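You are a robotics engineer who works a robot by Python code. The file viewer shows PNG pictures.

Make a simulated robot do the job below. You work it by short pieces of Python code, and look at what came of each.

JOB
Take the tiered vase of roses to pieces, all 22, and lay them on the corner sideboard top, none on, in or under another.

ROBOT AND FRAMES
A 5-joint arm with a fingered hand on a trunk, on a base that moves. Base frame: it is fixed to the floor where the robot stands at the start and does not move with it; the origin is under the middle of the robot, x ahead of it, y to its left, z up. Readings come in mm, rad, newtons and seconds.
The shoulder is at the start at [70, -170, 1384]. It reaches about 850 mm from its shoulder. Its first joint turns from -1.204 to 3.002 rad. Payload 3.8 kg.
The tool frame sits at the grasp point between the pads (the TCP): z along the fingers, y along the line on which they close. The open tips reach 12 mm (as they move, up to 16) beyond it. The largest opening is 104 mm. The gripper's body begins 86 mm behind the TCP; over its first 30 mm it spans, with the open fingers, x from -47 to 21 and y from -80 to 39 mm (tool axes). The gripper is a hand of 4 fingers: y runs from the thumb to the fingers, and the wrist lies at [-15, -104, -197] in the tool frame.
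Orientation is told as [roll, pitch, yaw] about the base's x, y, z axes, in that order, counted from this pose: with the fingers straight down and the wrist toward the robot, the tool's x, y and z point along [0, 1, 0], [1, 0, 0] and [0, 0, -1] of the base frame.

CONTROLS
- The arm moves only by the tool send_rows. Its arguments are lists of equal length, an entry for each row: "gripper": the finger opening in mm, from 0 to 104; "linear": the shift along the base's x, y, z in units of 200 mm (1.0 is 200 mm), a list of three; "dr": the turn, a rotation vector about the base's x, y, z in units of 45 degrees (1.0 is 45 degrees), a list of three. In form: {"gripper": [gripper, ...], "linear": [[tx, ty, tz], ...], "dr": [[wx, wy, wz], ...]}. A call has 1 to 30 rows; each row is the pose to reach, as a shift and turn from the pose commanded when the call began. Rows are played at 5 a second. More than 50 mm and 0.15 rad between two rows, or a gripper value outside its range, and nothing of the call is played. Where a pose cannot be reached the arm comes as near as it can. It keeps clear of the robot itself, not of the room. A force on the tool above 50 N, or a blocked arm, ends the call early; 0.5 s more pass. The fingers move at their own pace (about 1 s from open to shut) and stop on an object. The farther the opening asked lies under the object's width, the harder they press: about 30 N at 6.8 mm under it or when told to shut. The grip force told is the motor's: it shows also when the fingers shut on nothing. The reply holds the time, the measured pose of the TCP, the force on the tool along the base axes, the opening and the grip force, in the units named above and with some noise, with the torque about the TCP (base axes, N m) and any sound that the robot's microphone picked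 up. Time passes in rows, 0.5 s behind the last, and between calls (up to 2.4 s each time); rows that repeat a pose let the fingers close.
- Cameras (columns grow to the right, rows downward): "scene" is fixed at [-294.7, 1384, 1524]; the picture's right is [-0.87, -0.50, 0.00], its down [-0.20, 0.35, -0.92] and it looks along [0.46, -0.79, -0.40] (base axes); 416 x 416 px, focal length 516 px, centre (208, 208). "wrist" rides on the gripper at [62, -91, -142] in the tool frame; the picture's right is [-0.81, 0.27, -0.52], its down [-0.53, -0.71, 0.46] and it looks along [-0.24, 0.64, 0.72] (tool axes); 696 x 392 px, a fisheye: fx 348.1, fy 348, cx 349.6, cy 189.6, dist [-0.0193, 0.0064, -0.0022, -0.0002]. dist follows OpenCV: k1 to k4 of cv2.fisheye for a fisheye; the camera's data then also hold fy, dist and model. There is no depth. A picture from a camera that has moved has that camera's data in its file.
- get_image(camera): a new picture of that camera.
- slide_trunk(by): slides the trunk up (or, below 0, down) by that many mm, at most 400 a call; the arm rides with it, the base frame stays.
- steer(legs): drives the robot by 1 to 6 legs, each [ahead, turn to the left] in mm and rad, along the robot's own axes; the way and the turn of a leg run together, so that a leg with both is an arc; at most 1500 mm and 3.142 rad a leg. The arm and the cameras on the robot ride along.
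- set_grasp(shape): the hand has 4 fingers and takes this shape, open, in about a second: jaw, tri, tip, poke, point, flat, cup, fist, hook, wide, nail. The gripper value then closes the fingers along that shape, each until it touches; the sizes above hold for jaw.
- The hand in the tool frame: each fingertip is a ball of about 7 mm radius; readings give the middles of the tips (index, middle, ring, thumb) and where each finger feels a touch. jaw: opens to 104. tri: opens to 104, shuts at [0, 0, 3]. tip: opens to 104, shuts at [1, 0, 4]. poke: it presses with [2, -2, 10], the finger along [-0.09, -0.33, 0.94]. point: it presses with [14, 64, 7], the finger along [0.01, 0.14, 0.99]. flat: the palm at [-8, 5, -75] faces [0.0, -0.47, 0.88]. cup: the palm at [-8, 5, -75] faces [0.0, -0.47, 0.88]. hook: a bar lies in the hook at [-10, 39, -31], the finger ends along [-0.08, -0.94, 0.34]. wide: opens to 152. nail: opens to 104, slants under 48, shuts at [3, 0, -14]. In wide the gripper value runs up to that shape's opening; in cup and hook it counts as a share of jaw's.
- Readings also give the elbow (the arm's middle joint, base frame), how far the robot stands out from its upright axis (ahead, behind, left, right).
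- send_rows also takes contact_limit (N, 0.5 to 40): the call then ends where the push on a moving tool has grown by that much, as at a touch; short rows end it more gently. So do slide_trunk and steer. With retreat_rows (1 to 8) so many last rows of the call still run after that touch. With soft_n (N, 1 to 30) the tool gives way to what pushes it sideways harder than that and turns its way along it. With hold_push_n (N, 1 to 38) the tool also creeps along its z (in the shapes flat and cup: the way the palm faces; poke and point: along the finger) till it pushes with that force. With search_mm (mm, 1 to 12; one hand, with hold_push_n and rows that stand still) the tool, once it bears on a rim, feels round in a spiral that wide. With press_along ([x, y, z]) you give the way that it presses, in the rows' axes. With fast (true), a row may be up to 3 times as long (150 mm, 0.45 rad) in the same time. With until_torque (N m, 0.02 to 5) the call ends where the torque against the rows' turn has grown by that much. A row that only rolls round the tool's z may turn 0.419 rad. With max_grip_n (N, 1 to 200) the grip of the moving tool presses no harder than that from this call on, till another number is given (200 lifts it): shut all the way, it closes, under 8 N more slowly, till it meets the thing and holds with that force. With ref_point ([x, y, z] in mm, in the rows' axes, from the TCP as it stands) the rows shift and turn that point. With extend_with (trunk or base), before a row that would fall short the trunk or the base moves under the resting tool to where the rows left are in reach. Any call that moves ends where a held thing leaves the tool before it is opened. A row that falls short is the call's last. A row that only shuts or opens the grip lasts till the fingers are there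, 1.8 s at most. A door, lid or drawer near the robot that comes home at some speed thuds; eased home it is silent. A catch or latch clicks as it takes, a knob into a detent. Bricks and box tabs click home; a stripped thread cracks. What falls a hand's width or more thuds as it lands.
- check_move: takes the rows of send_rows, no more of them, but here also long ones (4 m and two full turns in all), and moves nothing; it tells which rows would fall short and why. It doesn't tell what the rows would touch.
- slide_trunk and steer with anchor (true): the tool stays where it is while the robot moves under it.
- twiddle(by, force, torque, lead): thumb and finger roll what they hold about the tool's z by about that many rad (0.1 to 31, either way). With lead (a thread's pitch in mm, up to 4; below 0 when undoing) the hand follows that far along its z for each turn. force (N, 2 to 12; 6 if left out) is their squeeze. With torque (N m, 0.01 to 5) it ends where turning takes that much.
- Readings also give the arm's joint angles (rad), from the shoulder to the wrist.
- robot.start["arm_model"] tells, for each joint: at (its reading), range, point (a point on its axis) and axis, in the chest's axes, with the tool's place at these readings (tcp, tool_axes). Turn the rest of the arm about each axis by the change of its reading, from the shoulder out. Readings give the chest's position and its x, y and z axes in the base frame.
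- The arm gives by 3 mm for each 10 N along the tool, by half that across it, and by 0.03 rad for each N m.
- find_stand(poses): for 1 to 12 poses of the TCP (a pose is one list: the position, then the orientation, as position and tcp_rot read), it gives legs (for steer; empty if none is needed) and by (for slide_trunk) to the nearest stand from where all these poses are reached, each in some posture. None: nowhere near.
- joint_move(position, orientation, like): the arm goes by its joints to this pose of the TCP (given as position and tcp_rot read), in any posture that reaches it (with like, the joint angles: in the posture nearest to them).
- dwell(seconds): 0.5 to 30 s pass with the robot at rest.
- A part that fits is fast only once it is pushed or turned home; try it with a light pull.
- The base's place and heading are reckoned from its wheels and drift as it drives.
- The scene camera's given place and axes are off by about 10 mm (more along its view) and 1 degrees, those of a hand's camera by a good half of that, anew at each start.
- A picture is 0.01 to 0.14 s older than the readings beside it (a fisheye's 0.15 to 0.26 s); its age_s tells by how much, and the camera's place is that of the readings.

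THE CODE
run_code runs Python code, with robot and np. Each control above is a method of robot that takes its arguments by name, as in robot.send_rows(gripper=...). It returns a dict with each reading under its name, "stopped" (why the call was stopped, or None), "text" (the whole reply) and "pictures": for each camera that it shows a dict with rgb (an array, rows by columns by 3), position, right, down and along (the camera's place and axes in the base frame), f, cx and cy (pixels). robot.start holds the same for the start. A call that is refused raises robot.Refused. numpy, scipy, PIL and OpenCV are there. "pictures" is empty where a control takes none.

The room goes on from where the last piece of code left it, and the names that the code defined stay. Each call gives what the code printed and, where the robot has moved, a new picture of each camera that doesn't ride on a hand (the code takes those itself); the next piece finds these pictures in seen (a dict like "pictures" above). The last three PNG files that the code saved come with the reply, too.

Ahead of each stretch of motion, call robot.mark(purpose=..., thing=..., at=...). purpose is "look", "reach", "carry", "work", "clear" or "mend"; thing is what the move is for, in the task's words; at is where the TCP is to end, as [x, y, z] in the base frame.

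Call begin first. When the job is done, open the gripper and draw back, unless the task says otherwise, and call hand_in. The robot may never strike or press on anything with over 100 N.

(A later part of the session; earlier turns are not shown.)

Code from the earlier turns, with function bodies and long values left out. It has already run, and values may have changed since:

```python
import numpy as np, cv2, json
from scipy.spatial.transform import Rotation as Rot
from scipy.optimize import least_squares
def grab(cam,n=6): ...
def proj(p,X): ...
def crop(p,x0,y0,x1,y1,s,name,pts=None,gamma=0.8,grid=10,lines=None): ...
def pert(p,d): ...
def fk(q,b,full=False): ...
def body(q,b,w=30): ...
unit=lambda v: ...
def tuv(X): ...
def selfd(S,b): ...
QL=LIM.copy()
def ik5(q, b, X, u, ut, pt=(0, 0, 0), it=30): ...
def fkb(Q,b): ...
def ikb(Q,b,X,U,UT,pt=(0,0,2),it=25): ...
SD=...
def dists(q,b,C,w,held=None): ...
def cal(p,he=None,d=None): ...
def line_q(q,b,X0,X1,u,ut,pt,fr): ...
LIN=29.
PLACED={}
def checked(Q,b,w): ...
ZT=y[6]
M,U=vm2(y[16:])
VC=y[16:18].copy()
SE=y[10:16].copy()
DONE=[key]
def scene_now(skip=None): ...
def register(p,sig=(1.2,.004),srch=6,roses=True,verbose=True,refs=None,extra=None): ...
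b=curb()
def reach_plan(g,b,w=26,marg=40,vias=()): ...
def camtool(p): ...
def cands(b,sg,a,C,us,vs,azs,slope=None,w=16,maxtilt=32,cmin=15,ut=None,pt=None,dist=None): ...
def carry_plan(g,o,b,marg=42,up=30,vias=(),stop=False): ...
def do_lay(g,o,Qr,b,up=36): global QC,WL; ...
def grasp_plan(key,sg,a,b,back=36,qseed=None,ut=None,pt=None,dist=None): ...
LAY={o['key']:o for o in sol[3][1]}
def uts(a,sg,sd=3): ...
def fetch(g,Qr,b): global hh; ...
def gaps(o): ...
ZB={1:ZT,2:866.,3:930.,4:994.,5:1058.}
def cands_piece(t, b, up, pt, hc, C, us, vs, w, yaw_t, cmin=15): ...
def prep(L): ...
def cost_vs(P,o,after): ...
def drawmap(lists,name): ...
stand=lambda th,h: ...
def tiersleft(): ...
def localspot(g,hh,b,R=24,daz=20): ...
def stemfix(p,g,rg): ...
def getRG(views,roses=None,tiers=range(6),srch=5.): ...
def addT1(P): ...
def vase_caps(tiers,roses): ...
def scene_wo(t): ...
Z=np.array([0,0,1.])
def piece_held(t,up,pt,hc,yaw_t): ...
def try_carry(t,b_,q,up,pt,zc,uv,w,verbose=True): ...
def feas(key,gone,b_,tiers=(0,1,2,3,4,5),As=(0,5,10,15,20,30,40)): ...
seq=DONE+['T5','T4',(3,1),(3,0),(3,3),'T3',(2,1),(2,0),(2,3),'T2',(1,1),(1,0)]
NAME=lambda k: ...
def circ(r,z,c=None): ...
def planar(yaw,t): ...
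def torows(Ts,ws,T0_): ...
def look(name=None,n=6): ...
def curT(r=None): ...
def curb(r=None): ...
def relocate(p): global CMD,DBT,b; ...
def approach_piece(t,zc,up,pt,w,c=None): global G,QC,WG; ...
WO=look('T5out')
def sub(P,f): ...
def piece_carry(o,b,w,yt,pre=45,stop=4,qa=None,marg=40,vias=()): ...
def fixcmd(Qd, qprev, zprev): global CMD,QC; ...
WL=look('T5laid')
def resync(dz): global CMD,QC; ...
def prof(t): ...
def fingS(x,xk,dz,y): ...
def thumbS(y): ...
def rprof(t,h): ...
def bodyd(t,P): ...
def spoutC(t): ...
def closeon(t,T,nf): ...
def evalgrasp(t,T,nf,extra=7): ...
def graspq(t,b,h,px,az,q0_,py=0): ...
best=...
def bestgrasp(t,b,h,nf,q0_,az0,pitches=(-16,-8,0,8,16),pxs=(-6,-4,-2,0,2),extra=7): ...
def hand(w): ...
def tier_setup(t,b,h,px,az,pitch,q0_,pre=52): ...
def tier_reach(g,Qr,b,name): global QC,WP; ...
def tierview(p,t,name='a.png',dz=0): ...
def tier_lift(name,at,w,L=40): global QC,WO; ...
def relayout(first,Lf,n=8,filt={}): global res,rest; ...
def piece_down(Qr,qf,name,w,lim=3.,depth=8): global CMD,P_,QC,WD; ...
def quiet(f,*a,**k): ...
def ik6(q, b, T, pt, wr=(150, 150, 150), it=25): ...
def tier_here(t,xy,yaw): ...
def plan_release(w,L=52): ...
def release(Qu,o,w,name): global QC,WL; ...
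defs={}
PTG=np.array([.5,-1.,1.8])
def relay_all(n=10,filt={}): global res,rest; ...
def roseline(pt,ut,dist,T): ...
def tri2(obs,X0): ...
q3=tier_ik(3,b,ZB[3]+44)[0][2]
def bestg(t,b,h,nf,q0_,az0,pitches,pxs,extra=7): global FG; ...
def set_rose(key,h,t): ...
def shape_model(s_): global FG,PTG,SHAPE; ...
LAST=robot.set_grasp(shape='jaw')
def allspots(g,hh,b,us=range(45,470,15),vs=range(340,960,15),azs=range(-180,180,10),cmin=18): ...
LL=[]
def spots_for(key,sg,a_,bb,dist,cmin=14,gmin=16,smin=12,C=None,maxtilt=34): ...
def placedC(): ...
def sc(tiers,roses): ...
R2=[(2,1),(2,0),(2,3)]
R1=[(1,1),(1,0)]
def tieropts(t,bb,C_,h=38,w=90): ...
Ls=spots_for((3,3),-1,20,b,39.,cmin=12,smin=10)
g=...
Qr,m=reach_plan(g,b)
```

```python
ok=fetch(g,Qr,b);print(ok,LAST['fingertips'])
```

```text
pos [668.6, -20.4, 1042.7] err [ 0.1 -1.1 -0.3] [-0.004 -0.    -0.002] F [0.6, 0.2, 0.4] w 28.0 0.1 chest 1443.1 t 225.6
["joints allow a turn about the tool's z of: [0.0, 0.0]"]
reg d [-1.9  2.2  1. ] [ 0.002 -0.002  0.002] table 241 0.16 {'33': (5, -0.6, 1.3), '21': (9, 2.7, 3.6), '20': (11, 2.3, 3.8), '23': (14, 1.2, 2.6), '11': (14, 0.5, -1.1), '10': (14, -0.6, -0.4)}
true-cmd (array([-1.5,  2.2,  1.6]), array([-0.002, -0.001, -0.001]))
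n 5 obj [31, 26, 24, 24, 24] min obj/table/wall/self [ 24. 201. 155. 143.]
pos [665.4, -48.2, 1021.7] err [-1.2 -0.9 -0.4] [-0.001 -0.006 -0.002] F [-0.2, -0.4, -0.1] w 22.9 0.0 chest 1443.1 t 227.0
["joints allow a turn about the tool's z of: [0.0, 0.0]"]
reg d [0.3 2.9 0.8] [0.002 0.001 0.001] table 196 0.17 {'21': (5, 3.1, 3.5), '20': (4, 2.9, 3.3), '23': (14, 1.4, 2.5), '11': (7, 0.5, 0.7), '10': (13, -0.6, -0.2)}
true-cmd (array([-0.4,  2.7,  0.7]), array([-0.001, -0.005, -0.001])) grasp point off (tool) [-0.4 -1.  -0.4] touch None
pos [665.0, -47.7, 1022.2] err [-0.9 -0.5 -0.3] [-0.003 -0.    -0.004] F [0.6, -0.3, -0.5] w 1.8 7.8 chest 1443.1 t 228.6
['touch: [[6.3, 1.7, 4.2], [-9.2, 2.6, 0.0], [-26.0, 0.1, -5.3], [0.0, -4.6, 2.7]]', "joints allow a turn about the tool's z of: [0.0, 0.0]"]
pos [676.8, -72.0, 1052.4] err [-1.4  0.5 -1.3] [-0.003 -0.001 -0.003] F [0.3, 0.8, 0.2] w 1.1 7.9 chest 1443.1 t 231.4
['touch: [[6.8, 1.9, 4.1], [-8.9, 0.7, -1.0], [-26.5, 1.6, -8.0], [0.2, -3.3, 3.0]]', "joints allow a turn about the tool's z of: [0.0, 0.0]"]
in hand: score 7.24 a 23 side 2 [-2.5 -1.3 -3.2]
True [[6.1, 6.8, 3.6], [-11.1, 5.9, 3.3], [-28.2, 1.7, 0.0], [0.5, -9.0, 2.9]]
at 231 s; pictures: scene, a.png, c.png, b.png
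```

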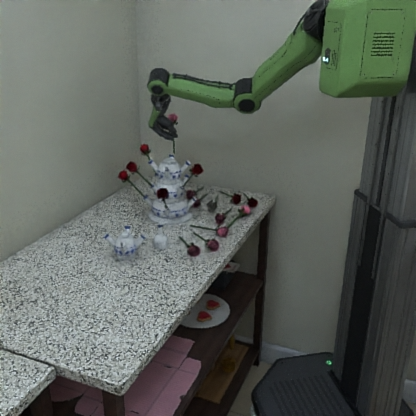

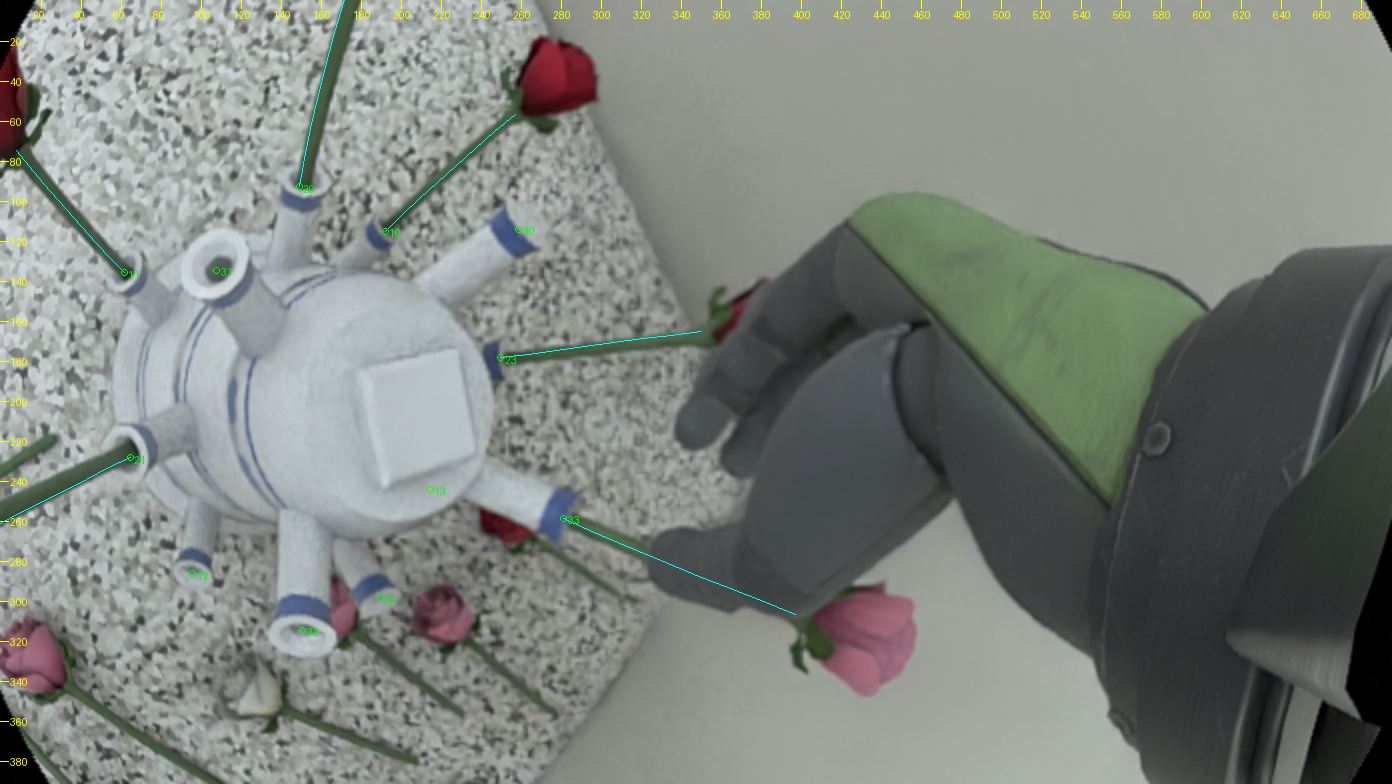

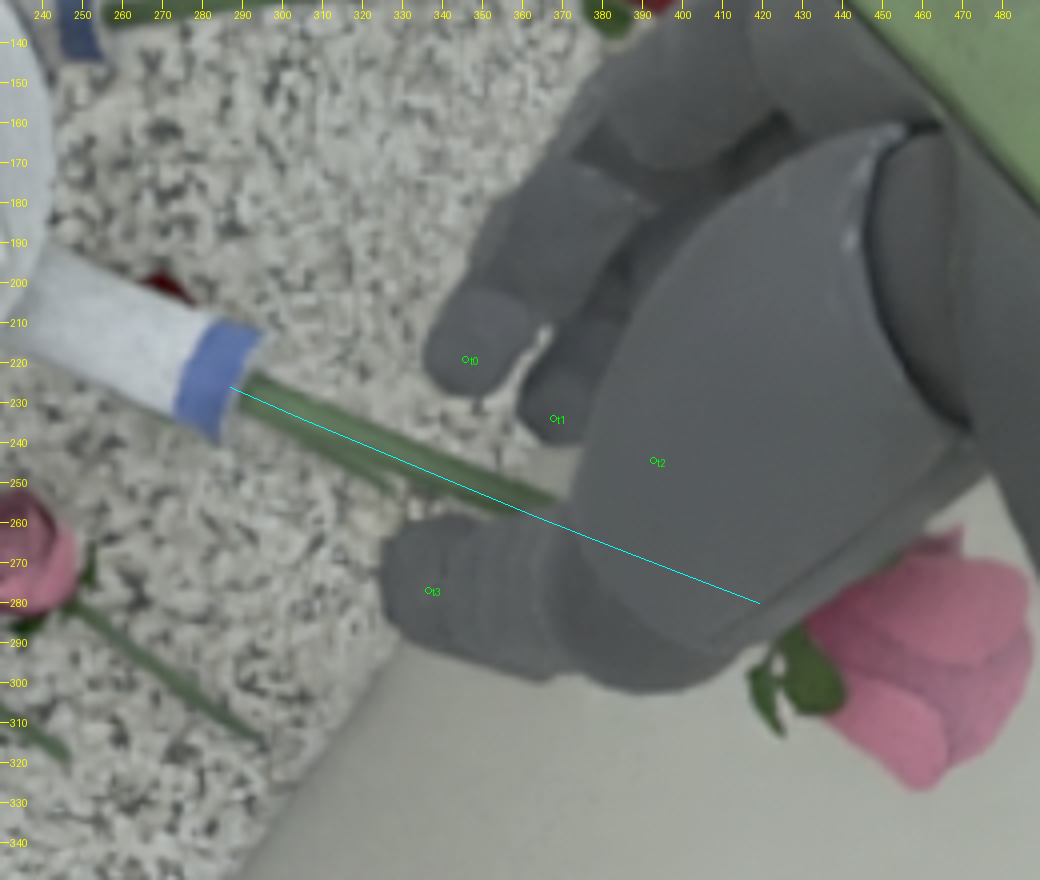

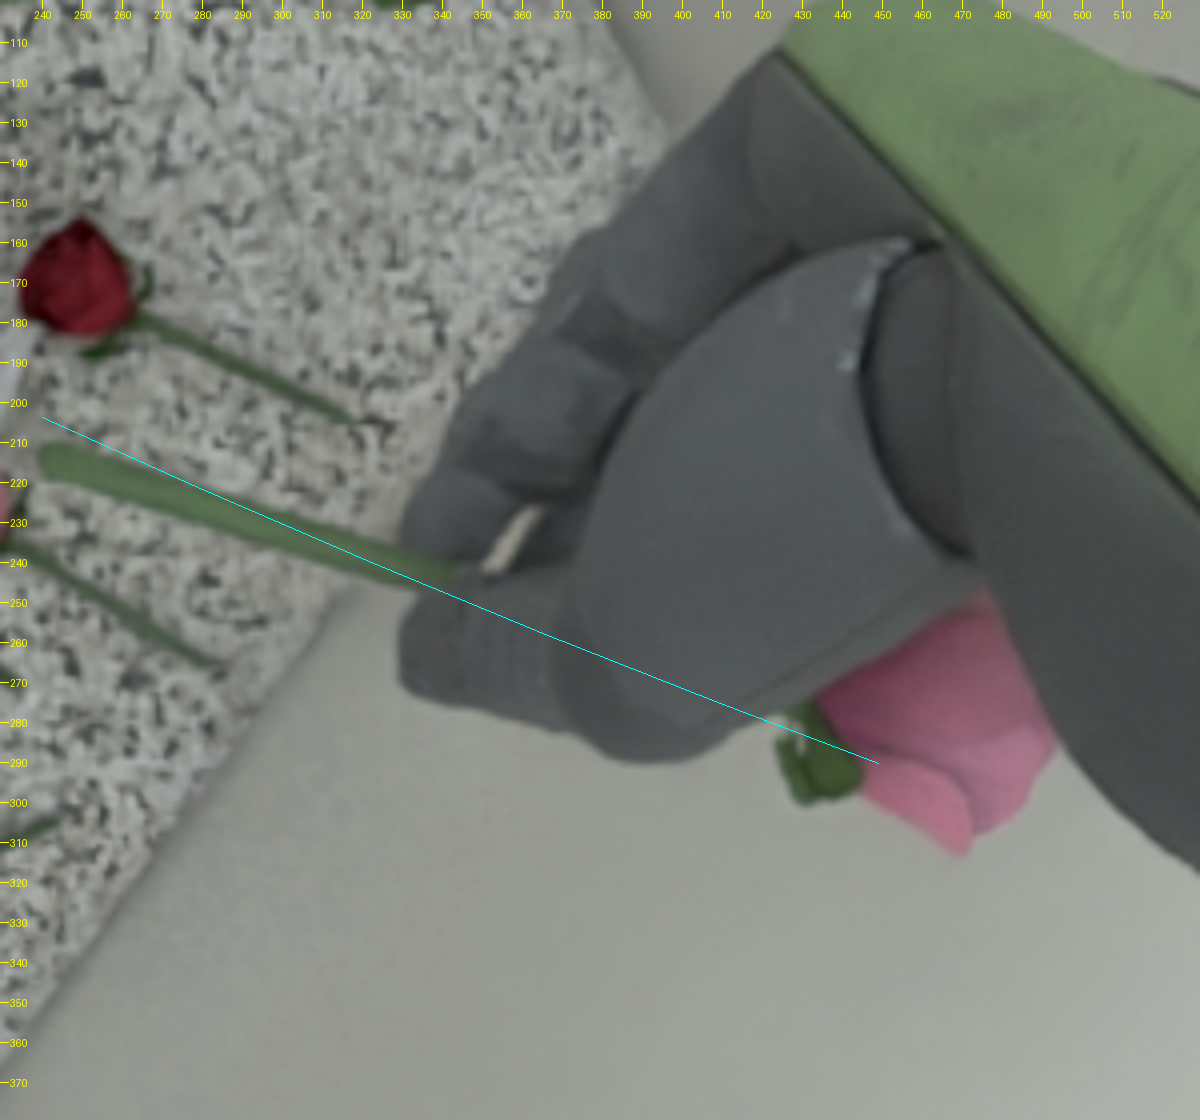

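```python
qt=camtool(WO)
def fit_hand(tip,sg,a0,z0,dist):
    def mod(x):return np.array([-2.5,-1.3,x[2]]),uts(x[0],sg,x[1])
    def r(x):
        pt,ut=mod(x);return np.r_[(proj(qt,pt-(x[3]+LIN)*ut)[0]-tip)/1.,(x[0]-a0)/3,(x[2]-z0)/1.,(x[3]-dist)/2,x[1]/10]
    f=least_squares(r,[a0,0,z0,dist]);print(f.x.round(1),f.fun.round(1));return (0,f.x[0],f.x[1],*mod(f.x))
hh=fit_hand(np.array([241,214.]),-1,21,.9,g['dist']);print(hh,g['dist'])
L1=cands(b,-1,20,scene_now(),range(60,140,8),range(660,760,8),range(-110,-30,6),ut=hh[4],pt=hh[3],dist=g['dist'],maxtilt=32,cmin=12)
for x in L1:
    x['key']=g['key'];qu,e=ik5(x['q'],b,x['X']+[0,0,36],x['u'],x['ut'],x['pt']);x['su']=selfd(body(qu,b,16)[1],b)+15
rows=sorted([x for x in L1 if min(gaps(x))>18],key=lambda x:-x['su'])
for x in rows[:6]:print(x['g'],gaps(x),round(x['c']),round(x['su']),round(x['tilt']),round(x['drop']),x['q'].round(2))
if rows:
    o=rows[0];Qr,m=carry_plan(g,o,b);print(np.c_[tuv(fkb(Qr,b)[1]),fkb(Qr,b)[1][:,2]-ZT].round().astype(int).tolist(),checked(Qr,b,0));print([round(selfd(body(q,b,16)[1],b)+15) for q in Qr])
```

```text
[22.1 -1.1  0.9 36.3] [-0.1 -0.1  0.4 -0.  -0.6 -0.1]
(0, np.float64(22.088753856091785), np.float64(-1.1029497601957872), array([-2.5  , -1.3  ,  0.893]), array([-0.926,  0.019, -0.376])) 37.40421044489325
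[116. 708. -68.] [44, 20] 18 21 -26 11 [ 0.66 -0.16  0.4  -0.8   0.53]
[ 84. 716. -68.] [38, 44] 36 21 -32 12 [ 0.69 -0.2   0.35 -0.86  0.58]
[108. 708. -68.] [42, 23] 21 20 -28 11 [ 0.65 -0.17  0.43 -0.83  0.54]
[100. 708. -74.] [32, 24] 22 20 -32 12 [ 0.67 -0.17  0.39 -0.87  0.66]
[100. 708. -68.] [38, 28] 26 18 -29 11 [ 0.64 -0.18  0.45 -0.87  0.55]
[ 92. 708. -68.] [34, 33] 28 16 -30 11 [ 0.63 -0.18  0.47 -0.9   0.55]
routes [(286, -20), (14, 25), (31, 17), (13, 26), (14, 24)]
n 15 obj [16, 39, 48, 42, 53, 42, 42, 50, 47, 43, 55, 65, 46, 40, 30] min obj/table/wall/self [ 16.  36. 169.  23.]
[[316, 249, 264], [310, 288, 282], [302, 330, 287], [288, 371, 281], [271, 409, 269], [251, 445, 255], [231, 480, 241], [210, 514, 225], [190, 549, 209], [172, 583, 190], [155, 618, 170], [141, 651, 147], [127, 682, 119], [119, 702, 87], [117, 711, 55], [117, 711, 38], [117, 711, 29], [117, 711, 25]] True
[151, 143, 133, 120, 106, 93, 81, 70, 60, 51, 42, 35, 30, 26, 23, 28, 32, 34]
at 231 s; pictures: scene
```

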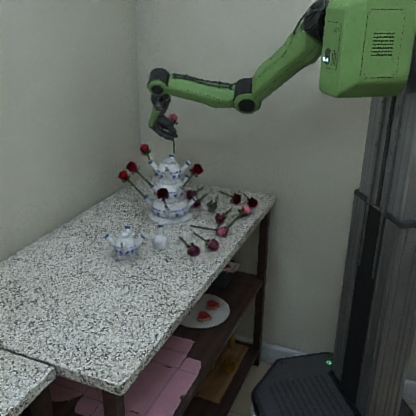

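```python
b68=stand(68,1444)
PC={}
for k,C_ in[(k,sc([0,1,2],R2[i+1:]+R1)) for i,k in enumerate(R2)]+[(k,sc([0,1],R1[i+1:])) for i,k in enumerate(R1)]:
    L=spots_for(k,1,12 if False else 10,b68,57.,cmin=18,gmin=18,C=C_,maxtilt=28)
    PC[k]=prep(L);addT1(PC[k])
shape_model('tri')
def piece_set(t,bb,up,pt,hc,C_,w,yt,us=range(110,520,15),vs=range(380,1050,15)):
    L=cands_piece(t,bb,up,pt,hc,C_,us,vs,w,yt,cmin=20);L=[x for x in L if x['q'][2]>.4]
    P=prep(L);d=np.min([cost_vs(P,x,True)[1] for x in PLACED.values()],0);L=[x for x,d_ in zip(L,d) if d_>20];print(t,len(L));P=prep(L);addT1(P);return P
g3=tier_setup(3,b,38,0,-19,0,q3)
PC['T3']=piece_set(3,b68,g3['up'],g3['pt'],38,sc([0,1,2],R2+R1),92,g3['yt'])
o2=tieropts(2,b68,sc([0,1],R1),h=46,w=104);print([x[:5] for x in o2])
g2=tier_setup(2,b68,46,0,26,0,o2[0][-1])
PC['T2']=piece_set(2,b68,g2['up'],g2['pt'],46,sc([0,1],R1),104,g2['yt'])
shape_model('jaw')
for x in rows:x['pen']=.3*max(22-x['su'],0)
relayout((3,3),[x for x in rows if x['su']>14],12)
```

```text
(2, 1) 10 328 326 225
(2, 0) 10 335 333 232
(2, 3) 10 335 333 232
(1, 1) 10 673 671 444
(1, 0) 10 705 703 476
{'y': array([44.7, 46.1, 45.7]), 'h': [np.float64(38.0), np.float64(34.0), np.float64(38.0)], 'dc': array([ 9.9, 10.9, 16.6]), 'do': np.float64(13.3), 'w': np.float64(92.10465896377879)}
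yaw change over the descent [ 0.   0.  -6.5] 1.6730128362369044e-05 clear at grasp [ 26. 156. 113. 135.] pre [ 24. 208. 114. 141.]
3 67
[(26, 0, -25, 34, 13), (-64, 8, 15, 30, 43)]
{'y': array([53.2, 51.5, 52.5]), 'h': [np.float64(40.0), np.float64(46.0), np.float64(46.0)], 'dc': array([ 8.9, 18.2, 19.7]), 'do': np.float64(10.1), 'w': np.float64(106.49308990251252)}
yaw change over the descent [-0.  -0.  13.4] 0.00019169912343290694 clear at grasp [-25.  99. 112. 201.] pre [-15. 151. 110. 240.]
2 81
[(np.float64(61.3), [84.0, 716.0, -68.0], 36, [0.69, -0.2, 0.35, -0.86, 0.58]), (np.float64(63.6), [84.0, 716.0, -68.0], 36, [0.69, -0.2, 0.35, -0.86, 0.58]), (np.float64(63.6), [84.0, 716.0, -68.0], 36, [0.69, -0.2, 0.35, -0.86, 0.58]), (np.float64(63.6), [84.0, 716.0, -68.0], 36, [0.69, -0.2, 0.35, -0.86, 0.58]), (np.float64(63.6), [84.0, 716.0, -68.0], 36, [0.69, -0.2, 0.35, -0.86, 0.58]), (np.float64(66.3), [84.0, 716.0, -68.0], 36, [0.69, -0.2, 0.35, -0.86, 0.58])]
at 231 s; pictures: m.png
```

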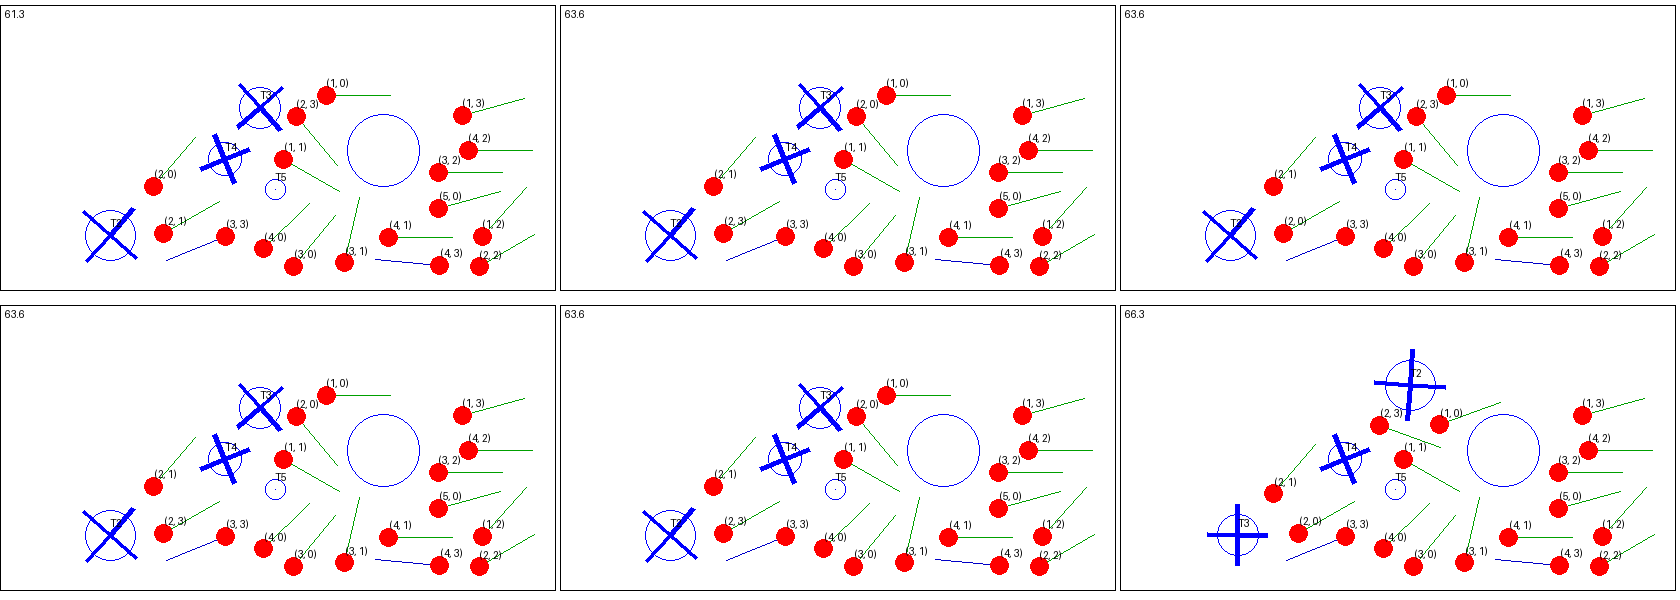

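```python
def tieropts(t,bb,C_,h=38,w=90,pitches=(-8,-4,0,4,8,12)):
    out=[];ph=np.degrees(np.arctan2(*(M[t,0][:2]-VC)[::-1]))+45
    for k in range(4):
      for pi_ in pitches:
        az=np.radians(ph+90*k);e=np.array([np.cos(az),np.sin(az),0])*np.cos(np.radians(pi_))+Z*np.sin(np.radians(pi_))
        Q,er=ikb(SD,bb,np.r_[VC,ZB[t]+h],e,np.array([0,1.,0]),(0,0,3))
        for q in Q[er<.3]:
            T=fk(q,bb)
            if T[2,2]<-.87 and not any(np.abs(q-x[-1]).max()<.03 for x in out):
                T2=T.copy();T2[2,3]+=16;qp=ik6(q,bb,T2,np.array([0,0,3.]));yw=np.degrees(Rot.from_matrix(fk(qp,bb)[:3,:3]@T[:3,:3].T).magnitude())
                out.append((round((np.degrees(az)+180)%360-180),pi_,round(np.degrees(np.arcsin(T[2,0]))),round(dists(q,bb,C_,w)[1].min()),round(yw,1),q))
    out=[x for x in out if x[3]>10];out.sort(key=lambda x:abs(x[2])+1.2*abs(x[1])+3*x[4]-.7*min(x[3],22));return out
for th in(56,62,68,76):
    for hz in(1330,1380,1444):
        bb=stand(th,hz);shape_model('tri');t2=tieropts(2,bb,sc([0,1],[]),h=44,w=104);shape_model('jaw')
        rs=[]
        for key,C_ in[(k,sc([0,1,2],[x for x in R2[i+1:]+R1])) for i,k in enumerate(R2)]+[(k,sc([0,1,2],R1[i+1:])) for i,k in enumerate(R1)]:
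            r=best(key,bb,As=(0,10),C=C_);rs.append('%d%d:%s'%(*key,[x[:4] for x in r[:1]+[y for y in r[1:] if y[1]!=r[0][1]][:1]]))
        print(th,hz,'T2',[tuple(map(float,x[:5])) for x in t2[:3]],'\n      ',*rs)
```

```text
56 1330 T2 [(26.0, 8.0, -7.0, 28.0, 1.6), (-64.0, 4.0, 11.0, 32.0, 2.3), (116.0, -8.0, -6.0, 28.0, 4.4)] 
       21:[] 20:[(28, 1, 0, 5)] 23:[(27, -1, 0, 2), (28, 1, 0, 3)] 11:[(20, -1, 0, 1), (7, 1, 10, 2)] 10:[(10, -1, 10, 1)]
56 1380 T2 [(-64.0, 0.0, 16.0, 32.0, 1.1), (26.0, 8.0, 9.0, 27.0, 2.8), (26.0, 8.0, -16.0, 28.0, 1.0)] 
       21:[] 20:[(28, 1, 0, 4)] 23:[(27, -1, 0, 0), (28, 1, 0, 1)] 11:[(24, -1, 0, 0), (10, 1, 10, 1)] 10:[(10, -1, 10, 1)]
56 1444 T2 [(26.0, 8.0, -8.0, 28.0, 0.5), (-64.0, -4.0, 14.0, 29.0, 1.0), (26.0, 4.0, -15.0, 32.0, 0.9)] 
       21:[(27, -1, 0, 10), (20, 1, 0, 12)] 20:[(28, 1, 0, 2)] 23:[(27, -1, 0, 0), (28, 1, 10, 4)] 11:[(27, -1, 0, 1), (8, 1, 0, 1)] 10:[(10, -1, 10, 2)]
62 1330 T2 [(116.0, 0.0, -2.0, 34.0, 3.5), (116.0, 4.0, -5.0, 32.0, 3.5), (116.0, 8.0, -8.0, 28.0, 3.5)] 
       21:[] 20:[(27, -1, 0, 1), (28, 1, 10, 3)] 23:[(28, 1, 0, 2), (26, -1, 10, 3)] 11:[] 10:[(12, -1, 10, 1)]
62 1380 T2 [(26.0, 0.0, -3.0, 35.0, 3.5), (26.0, 4.0, -5.0, 32.0, 3.0), (-64.0, 8.0, 11.0, 29.0, 1.2)] 
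       21:[] 20:[(28, 1, 0, 2)] 23:[(27, -1, 0, 1), (28, 1, 10, 1)] 11:[(23, -1, 10, 1), (4, 1, 10, 1)] 10:[(11, -1, 10, 2)]
62 1444 T2 [(-64.0, 4.0, 7.0, 32.0, 1.2), (26.0, 4.0, -15.0, 32.0, 0.8), (-64.0, 0.0, 19.0, 32.0, 1.3)] 
       21:[(28, 1, 0, 15), (27, -1, 0, 16)] 20:[(28, 1, 0, 4)] 23:[(27, -1, 0, 1), (28, 1, 0, 5)] 11:[(20, -1, 0, 1), (7, 1, 10, 0)] 10:[(10, -1, 10, 2)]
68 1330 T2 [(116.0, 4.0, 3.0, 32.0, 3.1), (116.0, 8.0, 0.0, 28.0, 3.0), (116.0, 12.0, -3.0, 25.0, 3.0)] 
       21:[] 20:[(27, -1, 0, 1), (28, 1, 10, 3)] 23:[] 11:[(5, 1, 10, 8)] 10:[(21, 1, 10, 0), (16, -1, 10, 1)]
68 1380 T2 [(116.0, 0.0, -11.0, 34.0, 4.3), (116.0, -4.0, -8.0, 31.0, 4.5), (116.0, 4.0, -13.0, 32.0, 4.0)] 
       21:[] 20:[(27, -1, 0, 3)] 23:[(28, 1, 10, 1)] 11:[] 10:[(13, -1, 10, 2)]
68 1444 T2 [(-64.0, 12.0, 1.0, 26.0, 1.3), (-64.0, 8.0, 14.0, 29.0, 1.4), (26.0, 0.0, -25.0, 32.0, 1.2)] 
       21:[(28, 1, 0, 18)] 20:[(28, 1, 0, 1), (14, -1, 0, 9)] 23:[(28, 1, 0, 2), (27, -1, 0, 3)] 11:[(20, -1, 10, 1)] 10:[(10, -1, 10, 3)]
76 1330 T2 [(116.0, 8.0, 6.0, 28.0, 2.7), (116.0, 12.0, 3.0, 25.0, 2.6)] 
       21:[] 20:[(14, -1, 10, 1)] 23:[] 11:[(10, 1, 10, 8)] 10:[(23, -1, 10, 1), (12, 1, 10, 1)]
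76 1380 T2 [(116.0, 0.0, -2.0, 34.0, 3.5), (116.0, 4.0, -4.0, 32.0, 3.3), (116.0, 8.0, -7.0, 28.0, 3.2)] 
       21:[] 20:[(27, -1, 0, 3)] 23:[(28, 1, 10, 2)] 11:[(4, 1, 10, 9)] 10:[(18, -1, 10, 2), (8, 1, 10, 2)]
76 1444 T2 [(26.0, 0.0, -15.0, 33.0, 0.5), (26.0, -4.0, -6.0, 31.0, 3.3), (26.0, 0.0, -29.0, 31.0, 1.3)] 
       21:[] 20:[(24, 1, 0, 2), (27, -1, 0, 4)] 23:[(28, 1, 10, 1)] 11:[(13, -1, 10, 6)] 10:[(13, -1, 10, 4)]
at 231 s; pictures: none, as the robot has not moved
```

```python
import time
def rose_set(k,bb,C_,sgs):
    L=[]
    for sg in sgs:L+=spots_for(k,sg,10,bb,57. if sg>0 else 40.,cmin=18,gmin=18,C=C_,maxtilt=28)
    P=prep(L);addT1(P);return P
PL={}
t0=time.time()
for th in(60,66):
    bb=stand(th,1444);bl=stand(th,1350)
    shape_model('tri');t3=tieropts(3,bb,sc([0,1,2],R2+R1),h=38,w=92);t2=tieropts(2,bb,sc([0,1],R1),h=44,w=104)
    print(th,'T3',[tuple(map(float,x[:5])) for x in t3[:4]],'T2',[tuple(map(float,x[:5])) for x in t2[:4]])
    D={}
    D['T3']=piece_set(3,bb,g3['up'],g3['pt'],38,sc([0,1,2],R2+R1),92,g3['yt'])
    x=[x for x in t2 if x[0]==26][0];T=fk(x[-1],bb);up=T[:3,:3].T@Z;yt2=T[:3,:3].T@np.r_[unit(M[2,0][:2]-VC),0]
    D['T2']=piece_set(2,bl,up,np.array([0,0,3.]),44,sc([0,1],R1),104,yt2)
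    shape_model('jaw')
    for i,k in enumerate(R2):D[k]=rose_set(k,bb,sc([0,1,2],R2[i+1:]+R1),(1,) if k==(2,0) else (1,-1))
    for i,k in enumerate(R1):
        r=best(k,bl,As=(0,10),C=sc([0,1],R1[i+1:]));print(k,[x[:4] for x in r[:4]]);D[k]=rose_set(k,bl,sc([0,1],R1[i+1:]),sorted({x[1] for x in r if x[0]>18}) or (1,))
    PL[th]=D
print(time.time()-t0)
drawmap([(str((th,k)),PL[th][k]['L']) for th in PL for k in('T3','T2',(2,1),(1,0),(2,0),(1,1))],'m.png')
```

```text
60 T3 [(-19.0, 8.0, -5.0, 22.0, 1.4), (-19.0, 4.0, -16.0, 25.0, 1.2), (-19.0, 8.0, 11.0, 22.0, 1.4), (-19.0, 0.0, -22.0, 25.0, 1.1)] T2 [(26.0, 8.0, 2.0, 28.0, 0.4), (-64.0, 0.0, 14.0, 32.0, 1.2), (26.0, 4.0, -15.0, 32.0, 0.8), (-64.0, 0.0, -21.0, 32.0, 1.0)]
3 43
2 148
(2, 1) 10 75 73 35
(2, 1) 10 149 145 95
(2, 0) 10 81 79 41
(2, 3) 10 81 79 41
(2, 3) 10 153 149 99
(1, 1) [(27, -1, 0, 0), (28, 1, 0, 2), (28, 1, 10, 1), (26, -1, 10, 2)]
(1, 1) 10 1064 1063 838
(1, 1) 10 913 906 712
(1, 0) [(27, -1, 0, 3), (28, 1, 0, 4), (26, -1, 10, 1), (28, 1, 10, 2)]
(1, 0) 10 1306 1304 1079
(1, 0) 10 1125 1118 924
66 T3 [(71.0, 0.0, 9.0, 26.0, 4.5), (-19.0, 12.0, 5.0, 19.0, 1.8), (71.0, 4.0, 10.0, 25.0, 4.1), (-19.0, 0.0, 20.0, 24.0, 2.4)] T2 [(-64.0, 8.0, 9.0, 29.0, 1.3), (-64.0, 4.0, 18.0, 32.0, 1.4), (26.0, 0.0, -24.0, 32.0, 1.2), (-64.0, 0.0, 25.0, 31.0, 1.4)]
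3 61
2 212
(2, 1) 10 215 213 141
(2, 1) 10 313 313 210
(2, 0) 10 227 225 153
(2, 3) 10 227 225 153
(2, 3) 10 326 326 223
(1, 1) [(28, 1, 0, 7), (27, -1, 0, 14), (28, 1, 10, 9), (26, -1, 10, 17)]
(1, 1) 10 1561 1561 1225
(1, 1) 10 1337 1327 1042
(1, 0) [(27, -1, 0, 4), (27, -1, 0, 4), (27, -1, 0, 4), (28, 1, 0, 5)]
(1, 0) 10 1881 1880 1544
(1, 0) 10 1618 1607 1322
104.84575629234314
at 231 s; pictures: m.png
```

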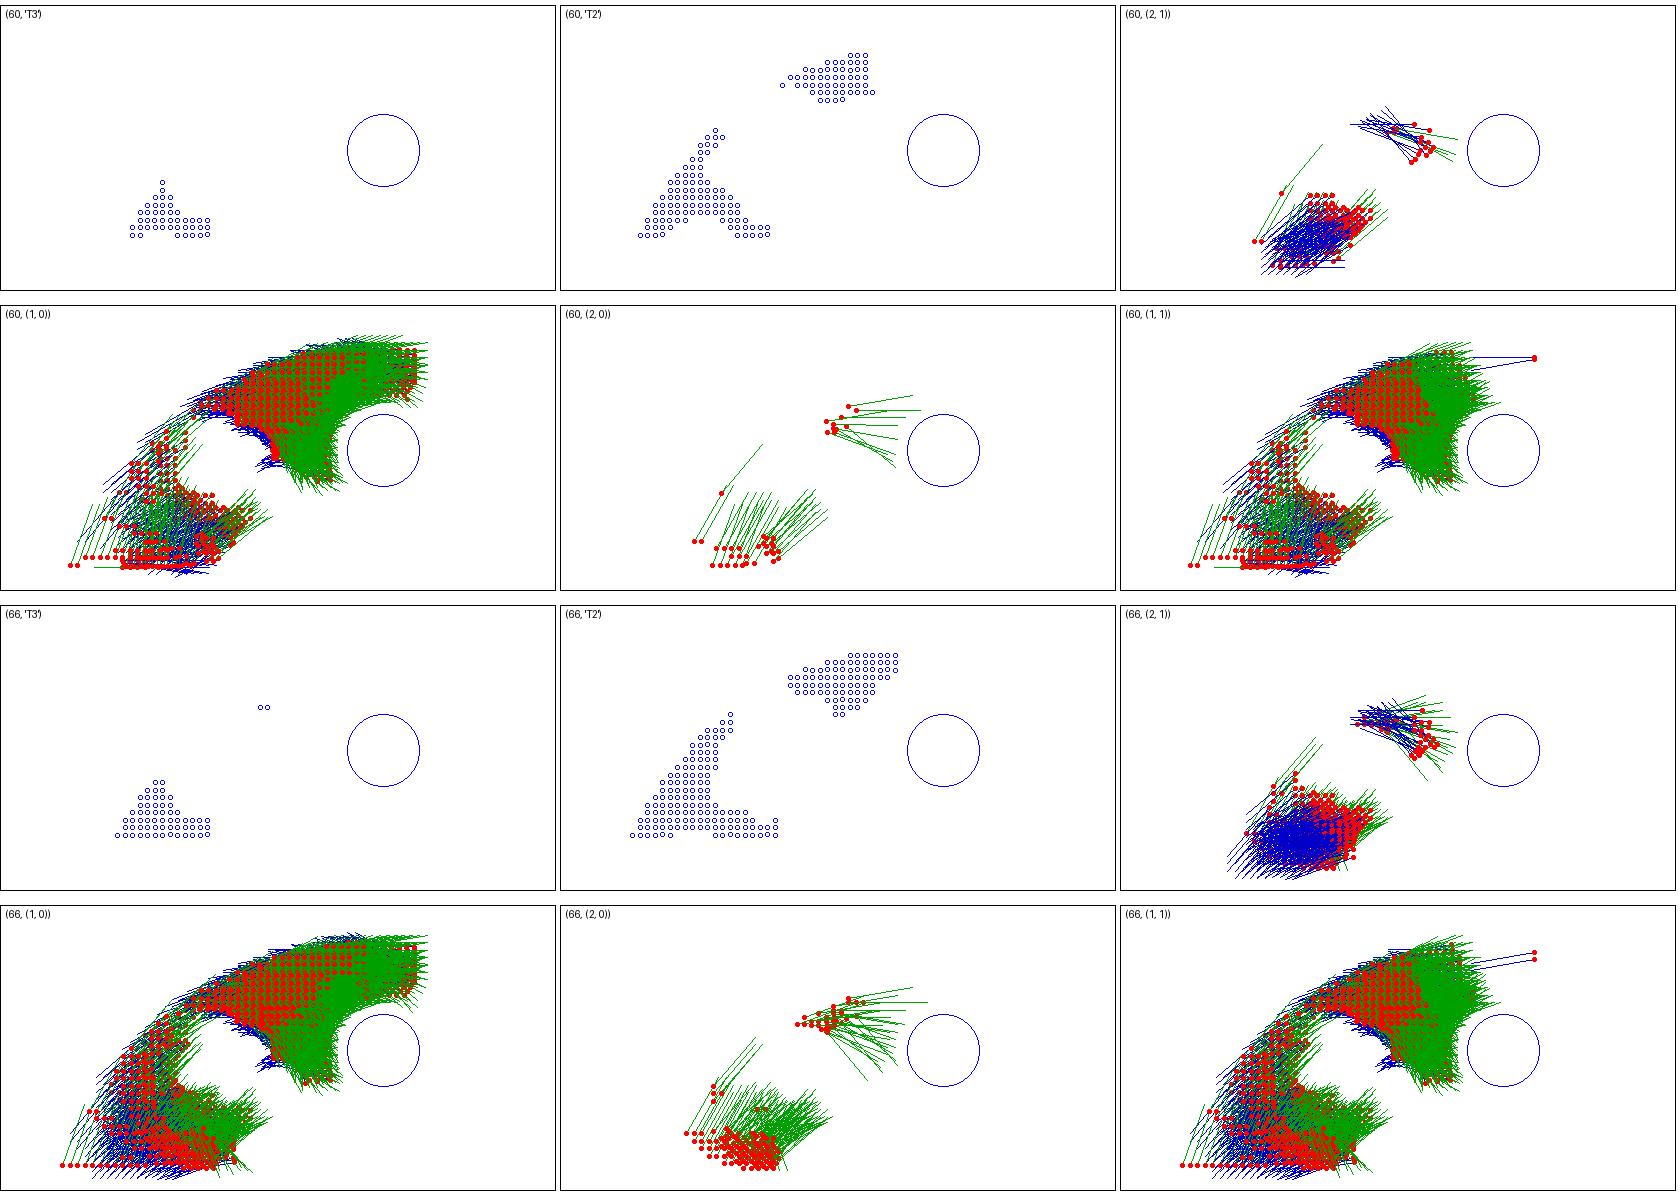

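```python
PL={}
seq[:]=[k for k in seq if k in DONE]+['T3',(2,1),(2,0),(2,3),'T2',(1,1),(1,0)]
for th,hl in((62,1370),(66,1370)):
    bb=stand(th,1444);bl=stand(th,hl)
    shape_model('tri');t2=tieropts(2,bl,sc([0,1],R1),h=44,w=104)
    print(th,hl,'T2',[tuple(map(float,x[:5])) for x in t2[:6]])
    D={}
    D['T3']=piece_set(3,bb,g3['up'],g3['pt'],38,sc([0,1,2],R2+R1),92,g3['yt'])
    x=t2[0];T=fk(x[-1],bl);up=T[:3,:3].T@Z;yt2=T[:3,:3].T@np.r_[unit(M[2,0][:2]-VC),0]
    D['T2']=piece_set(2,bl,up,np.array([0,0,3.]),44,sc([0,1],R1),104,yt2)
    shape_model('jaw')
    for i,k in enumerate(R2+R1):
        C_=sc([0,1,2] if i<3 else [0,1],(R2+R1)[i+1:])
        r=best(k,bb if i==0 else bl,As=(0,10),C=C_);print(k,[x[:4] for x in r[:4]]);D[k]=rose_set(k,bl,C_,sorted({x[1] for x in r if x[0]>18}) or (1,))
    PL[th]=D
PC=PL[66];relayout((3,3),[x for x in rows if x['su']>14],8)
```

```text
62 1370 T2 [(26.0, 4.0, -8.0, 32.0, 2.0), (-64.0, 8.0, 14.0, 29.0, 1.2), (-64.0, 4.0, 24.0, 32.0, 1.4), (116.0, 0.0, -19.0, 33.0, 5.2), (26.0, 4.0, -27.0, 32.0, 1.5), (116.0, -4.0, -16.0, 30.0, 5.6)]
3 52
2 138
(2, 1) [(28, 1, 0, 15), (27, -1, 0, 16), (28, 1, 10, 19)]
(2, 1) 10 474 473 348
(2, 1) 10 326 323 243
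(2, 0) [(27, -1, 0, 3), (17, -1, 0, 2), (28, 1, 10, 4), (26, -1, 10, 5)]
(2, 0) 10 601 600 475
(2, 0) 10 428 425 345
(2, 3) [(27, -1, 0, 2), (28, 1, 10, 1), (26, -1, 10, 2), (14, -1, 0, 4)]
(2, 3) 10 601 600 475
(2, 3) 10 428 425 345
(1, 1) [(27, -1, 0, 1), (28, 1, 0, 3), (28, 1, 10, 1), (26, -1, 10, 1)]
(1, 1) 10 1054 1053 818
(1, 1) 10 868 865 651
(1, 0) [(27, -1, 0, 4), (28, 1, 0, 5), (28, 1, 10, 2), (26, -1, 10, 2)]
(1, 0) 10 1256 1254 1019
(1, 0) 10 1043 1040 826
66 1370 T2 [(116.0, 0.0, -10.0, 34.0, 4.3), (116.0, -4.0, -7.0, 31.0, 4.5), (116.0, 4.0, -13.0, 32.0, 4.1), (-64.0, 12.0, 16.0, 26.0, 1.5), (116.0, 8.0, -15.0, 28.0, 3.9), (-64.0, 8.0, 25.0, 29.0, 1.6)]
3 61
2 149
(2, 1) [(28, 1, 0, 17)]
(2, 1) 10 546 540 422
(2, 0) [(27, -1, 0, 2), (26, -1, 10, 2), (6, -1, 10, 5)]
(2, 0) 10 836 834 646
(2, 3) [(26, -1, 10, 2), (3, -1, 0, 2)]
(2, 3) 10 836 834 646
(1, 1) [(28, 1, 0, 5), (27, -1, 0, 12), (28, 1, 10, 7)]
(1, 1) 10 1351 1349 1051
(1, 1) 10 1147 1140 879
(1, 0) [(27, -1, 0, 5), (28, 1, 0, 6), (28, 1, 10, 2), (26, -1, 10, 2)]
(1, 0) 10 1591 1589 1291
(1, 0) 10 1365 1358 1097
[(np.float64(15.6), [84.0, 716.0, -68.0], 36, [0.69, -0.2, 0.35, -0.86, 0.58]), (np.float64(16.0), [84.0, 716.0, -68.0], 36, [0.69, -0.2, 0.35, -0.86, 0.58]), (np.float64(16.1), [84.0, 716.0, -68.0], 36, [0.69, -0.2, 0.35, -0.86, 0.58]), (np.float64(16.3), [84.0, 716.0, -68.0], 36, [0.69, -0.2, 0.35, -0.86, 0.58]), (np.float64(16.7), [84.0, 716.0, -68.0], 36, [0.69, -0.2, 0.35, -0.86, 0.58]), (np.float64(17.9), [84.0, 716.0, -68.0], 36, [0.69, -0.2, 0.35, -0.86, 0.58])]
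at 231 s; pictures: m.png
```

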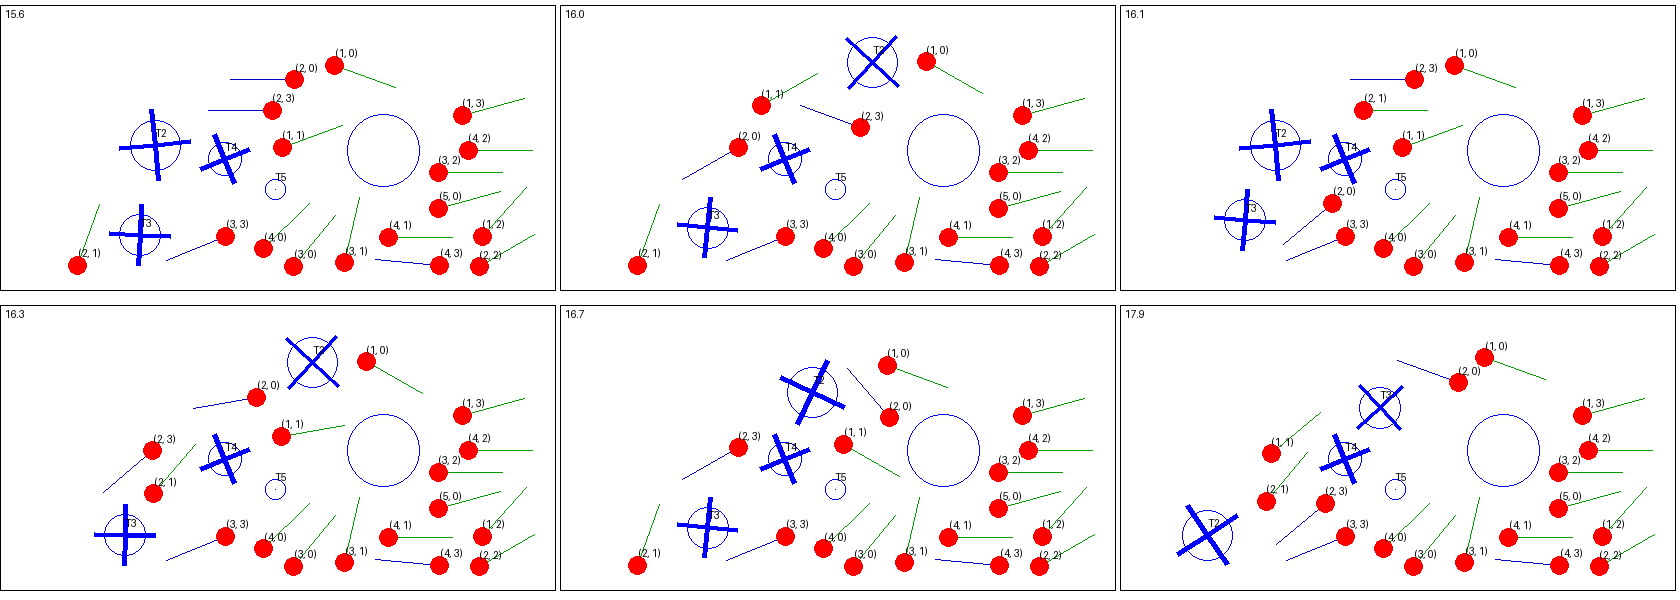

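```python
o=[x for x in rows if tuple(x['g'])==(84,716,-68)][0]
L1=cands(b,-1,20,scene_now(),[88,92,96],[708,711,714],[-68,-65,-62],ut=hh[4],pt=hh[3],dist=g['dist'],maxtilt=31,cmin=12)
for x in L1:
    x['key']=g['key'];qu,e=ik5(x['q'],b,x['X']+[0,0,36],x['u'],x['ut'],x['pt']);x['su']=selfd(body(qu,b,16)[1],b)+15
L1=[x for x in L1 if x['su']>17 and x['q'][2]>.36];o=max(L1,key=lambda x:min(gaps(x))-.5*abs(x['tilt']));print(o['g'],gaps(o),o['c'],o['su'],o['tilt'],o['drop'],o['q'])
LAY[g['key']]=o
Qr,m=carry_plan(g,o,b)
if m[0]>12 and m[2]>15 and m[3]>15 and checked(Qr,b,0):
    robot.mark(purpose='carry',thing=NAME(g['key']),at=o['X'].round().tolist());print(do_lay(g,o,Qr,b))
```

```text
[ 92. 714. -65.] [41, 40] 31.417579341763414 19.56619840823329 -28.86422522981738 11.06790400234729 [ 0.656 -0.19   0.41  -0.849  0.502]
n 15 obj [16, 37, 48, 45, 52, 46, 41, 45, 57, 48, 53, 65, 45, 43, 47] min obj/table/wall/self [ 16.  36. 168.  21.]
pos [390.3, 377.2, 825.5] err [-2.1 -2.2 -1.4] [ 0.001  0.003 -0.003] F [-0.3, -0.2, 0.5] w 1.2 7.2 chest 1443.1 t 235.5
['touch: [[5.5, 2.1, 4.4], [-8.9, 3.5, -0.8], -, [0.1, -2.9, 2.3]]', "joints allow a turn about the tool's z of: [0.0, 0.0]"]
pos [391.1, 377.6, 861.9] err [-1.4 -1.8 -0.9] [ 0.003  0.    -0.   ] F [0.4, -0.1, -0.3] w 23.7 0.0 chest 1443.1 t 237.6
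["joints allow a turn about the tool's z of: [0.0, 0.0]"]
True
at 238 s; pictures: scene, l.png
```

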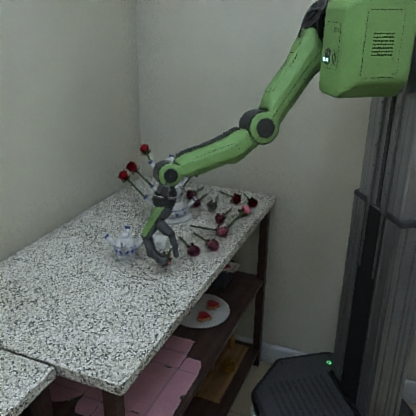

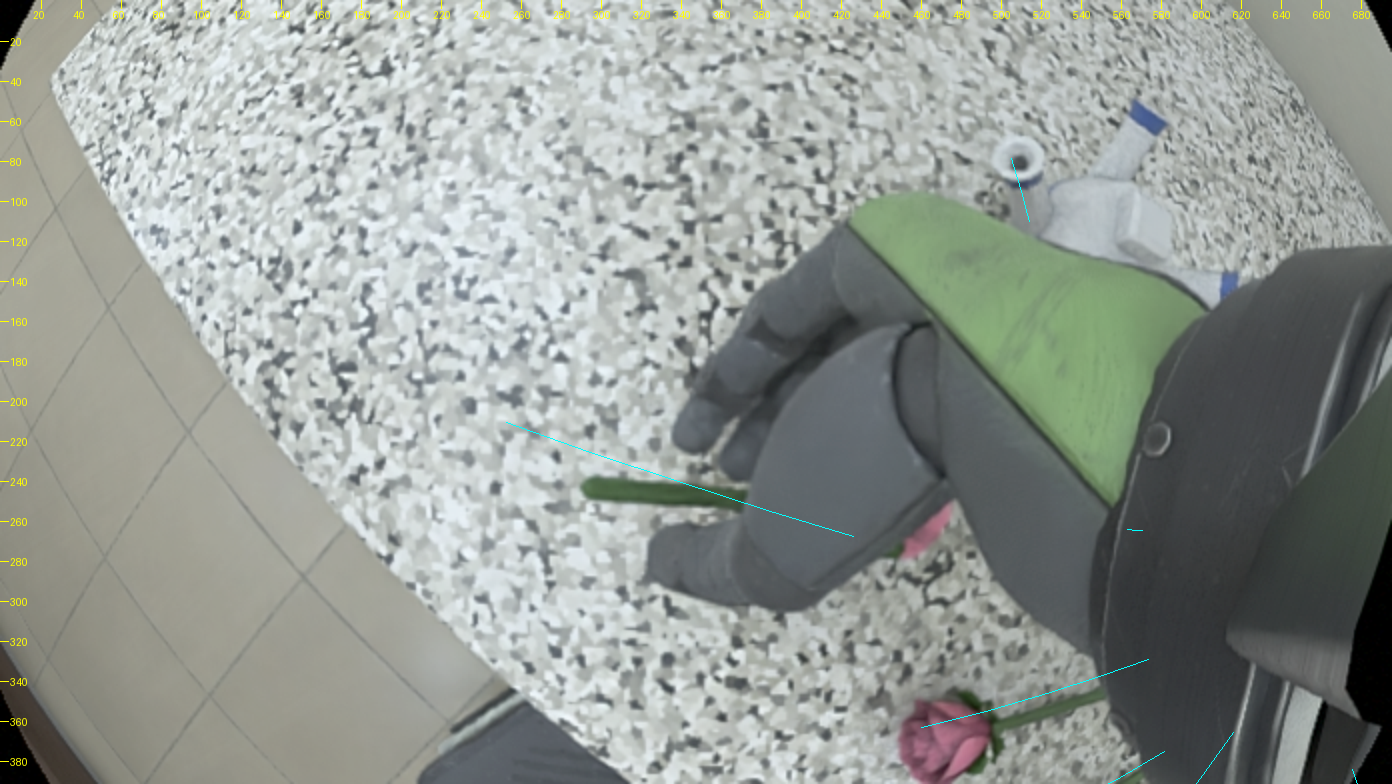

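```python
p=look('chk');p['d']=np.zeros(6);register(p,roses=False);pc=cal(p)
crop(pc,240,160,520,392,4,'a.png',gamma=.7,grid=20)
S=grab('scene');Sc=pert(S,SE)
crop(Sc,130,220,220,290,12,'b.png',gamma=.7,lines=[np.linspace(o['caps'][0,:3],o['caps'][0,3:6],5)])
print(np.abs(p['rgb'].astype(float)-WL['rgb']).mean(),LAST.get('touch'),LAST['fingertips'])
```

```text
reg d [0.4 4.5 1.3] [ 0.005 -0.     0.001] table 273 0.15 {}
3.033739932754711 None [[5.7, 18.5, 3.6], [-10.9, 19.1, 4.8], [-28.3, 20.0, -0.2], [0.2, -19.9, 3.2]]
at 238 s; pictures: a.png, b.png
```

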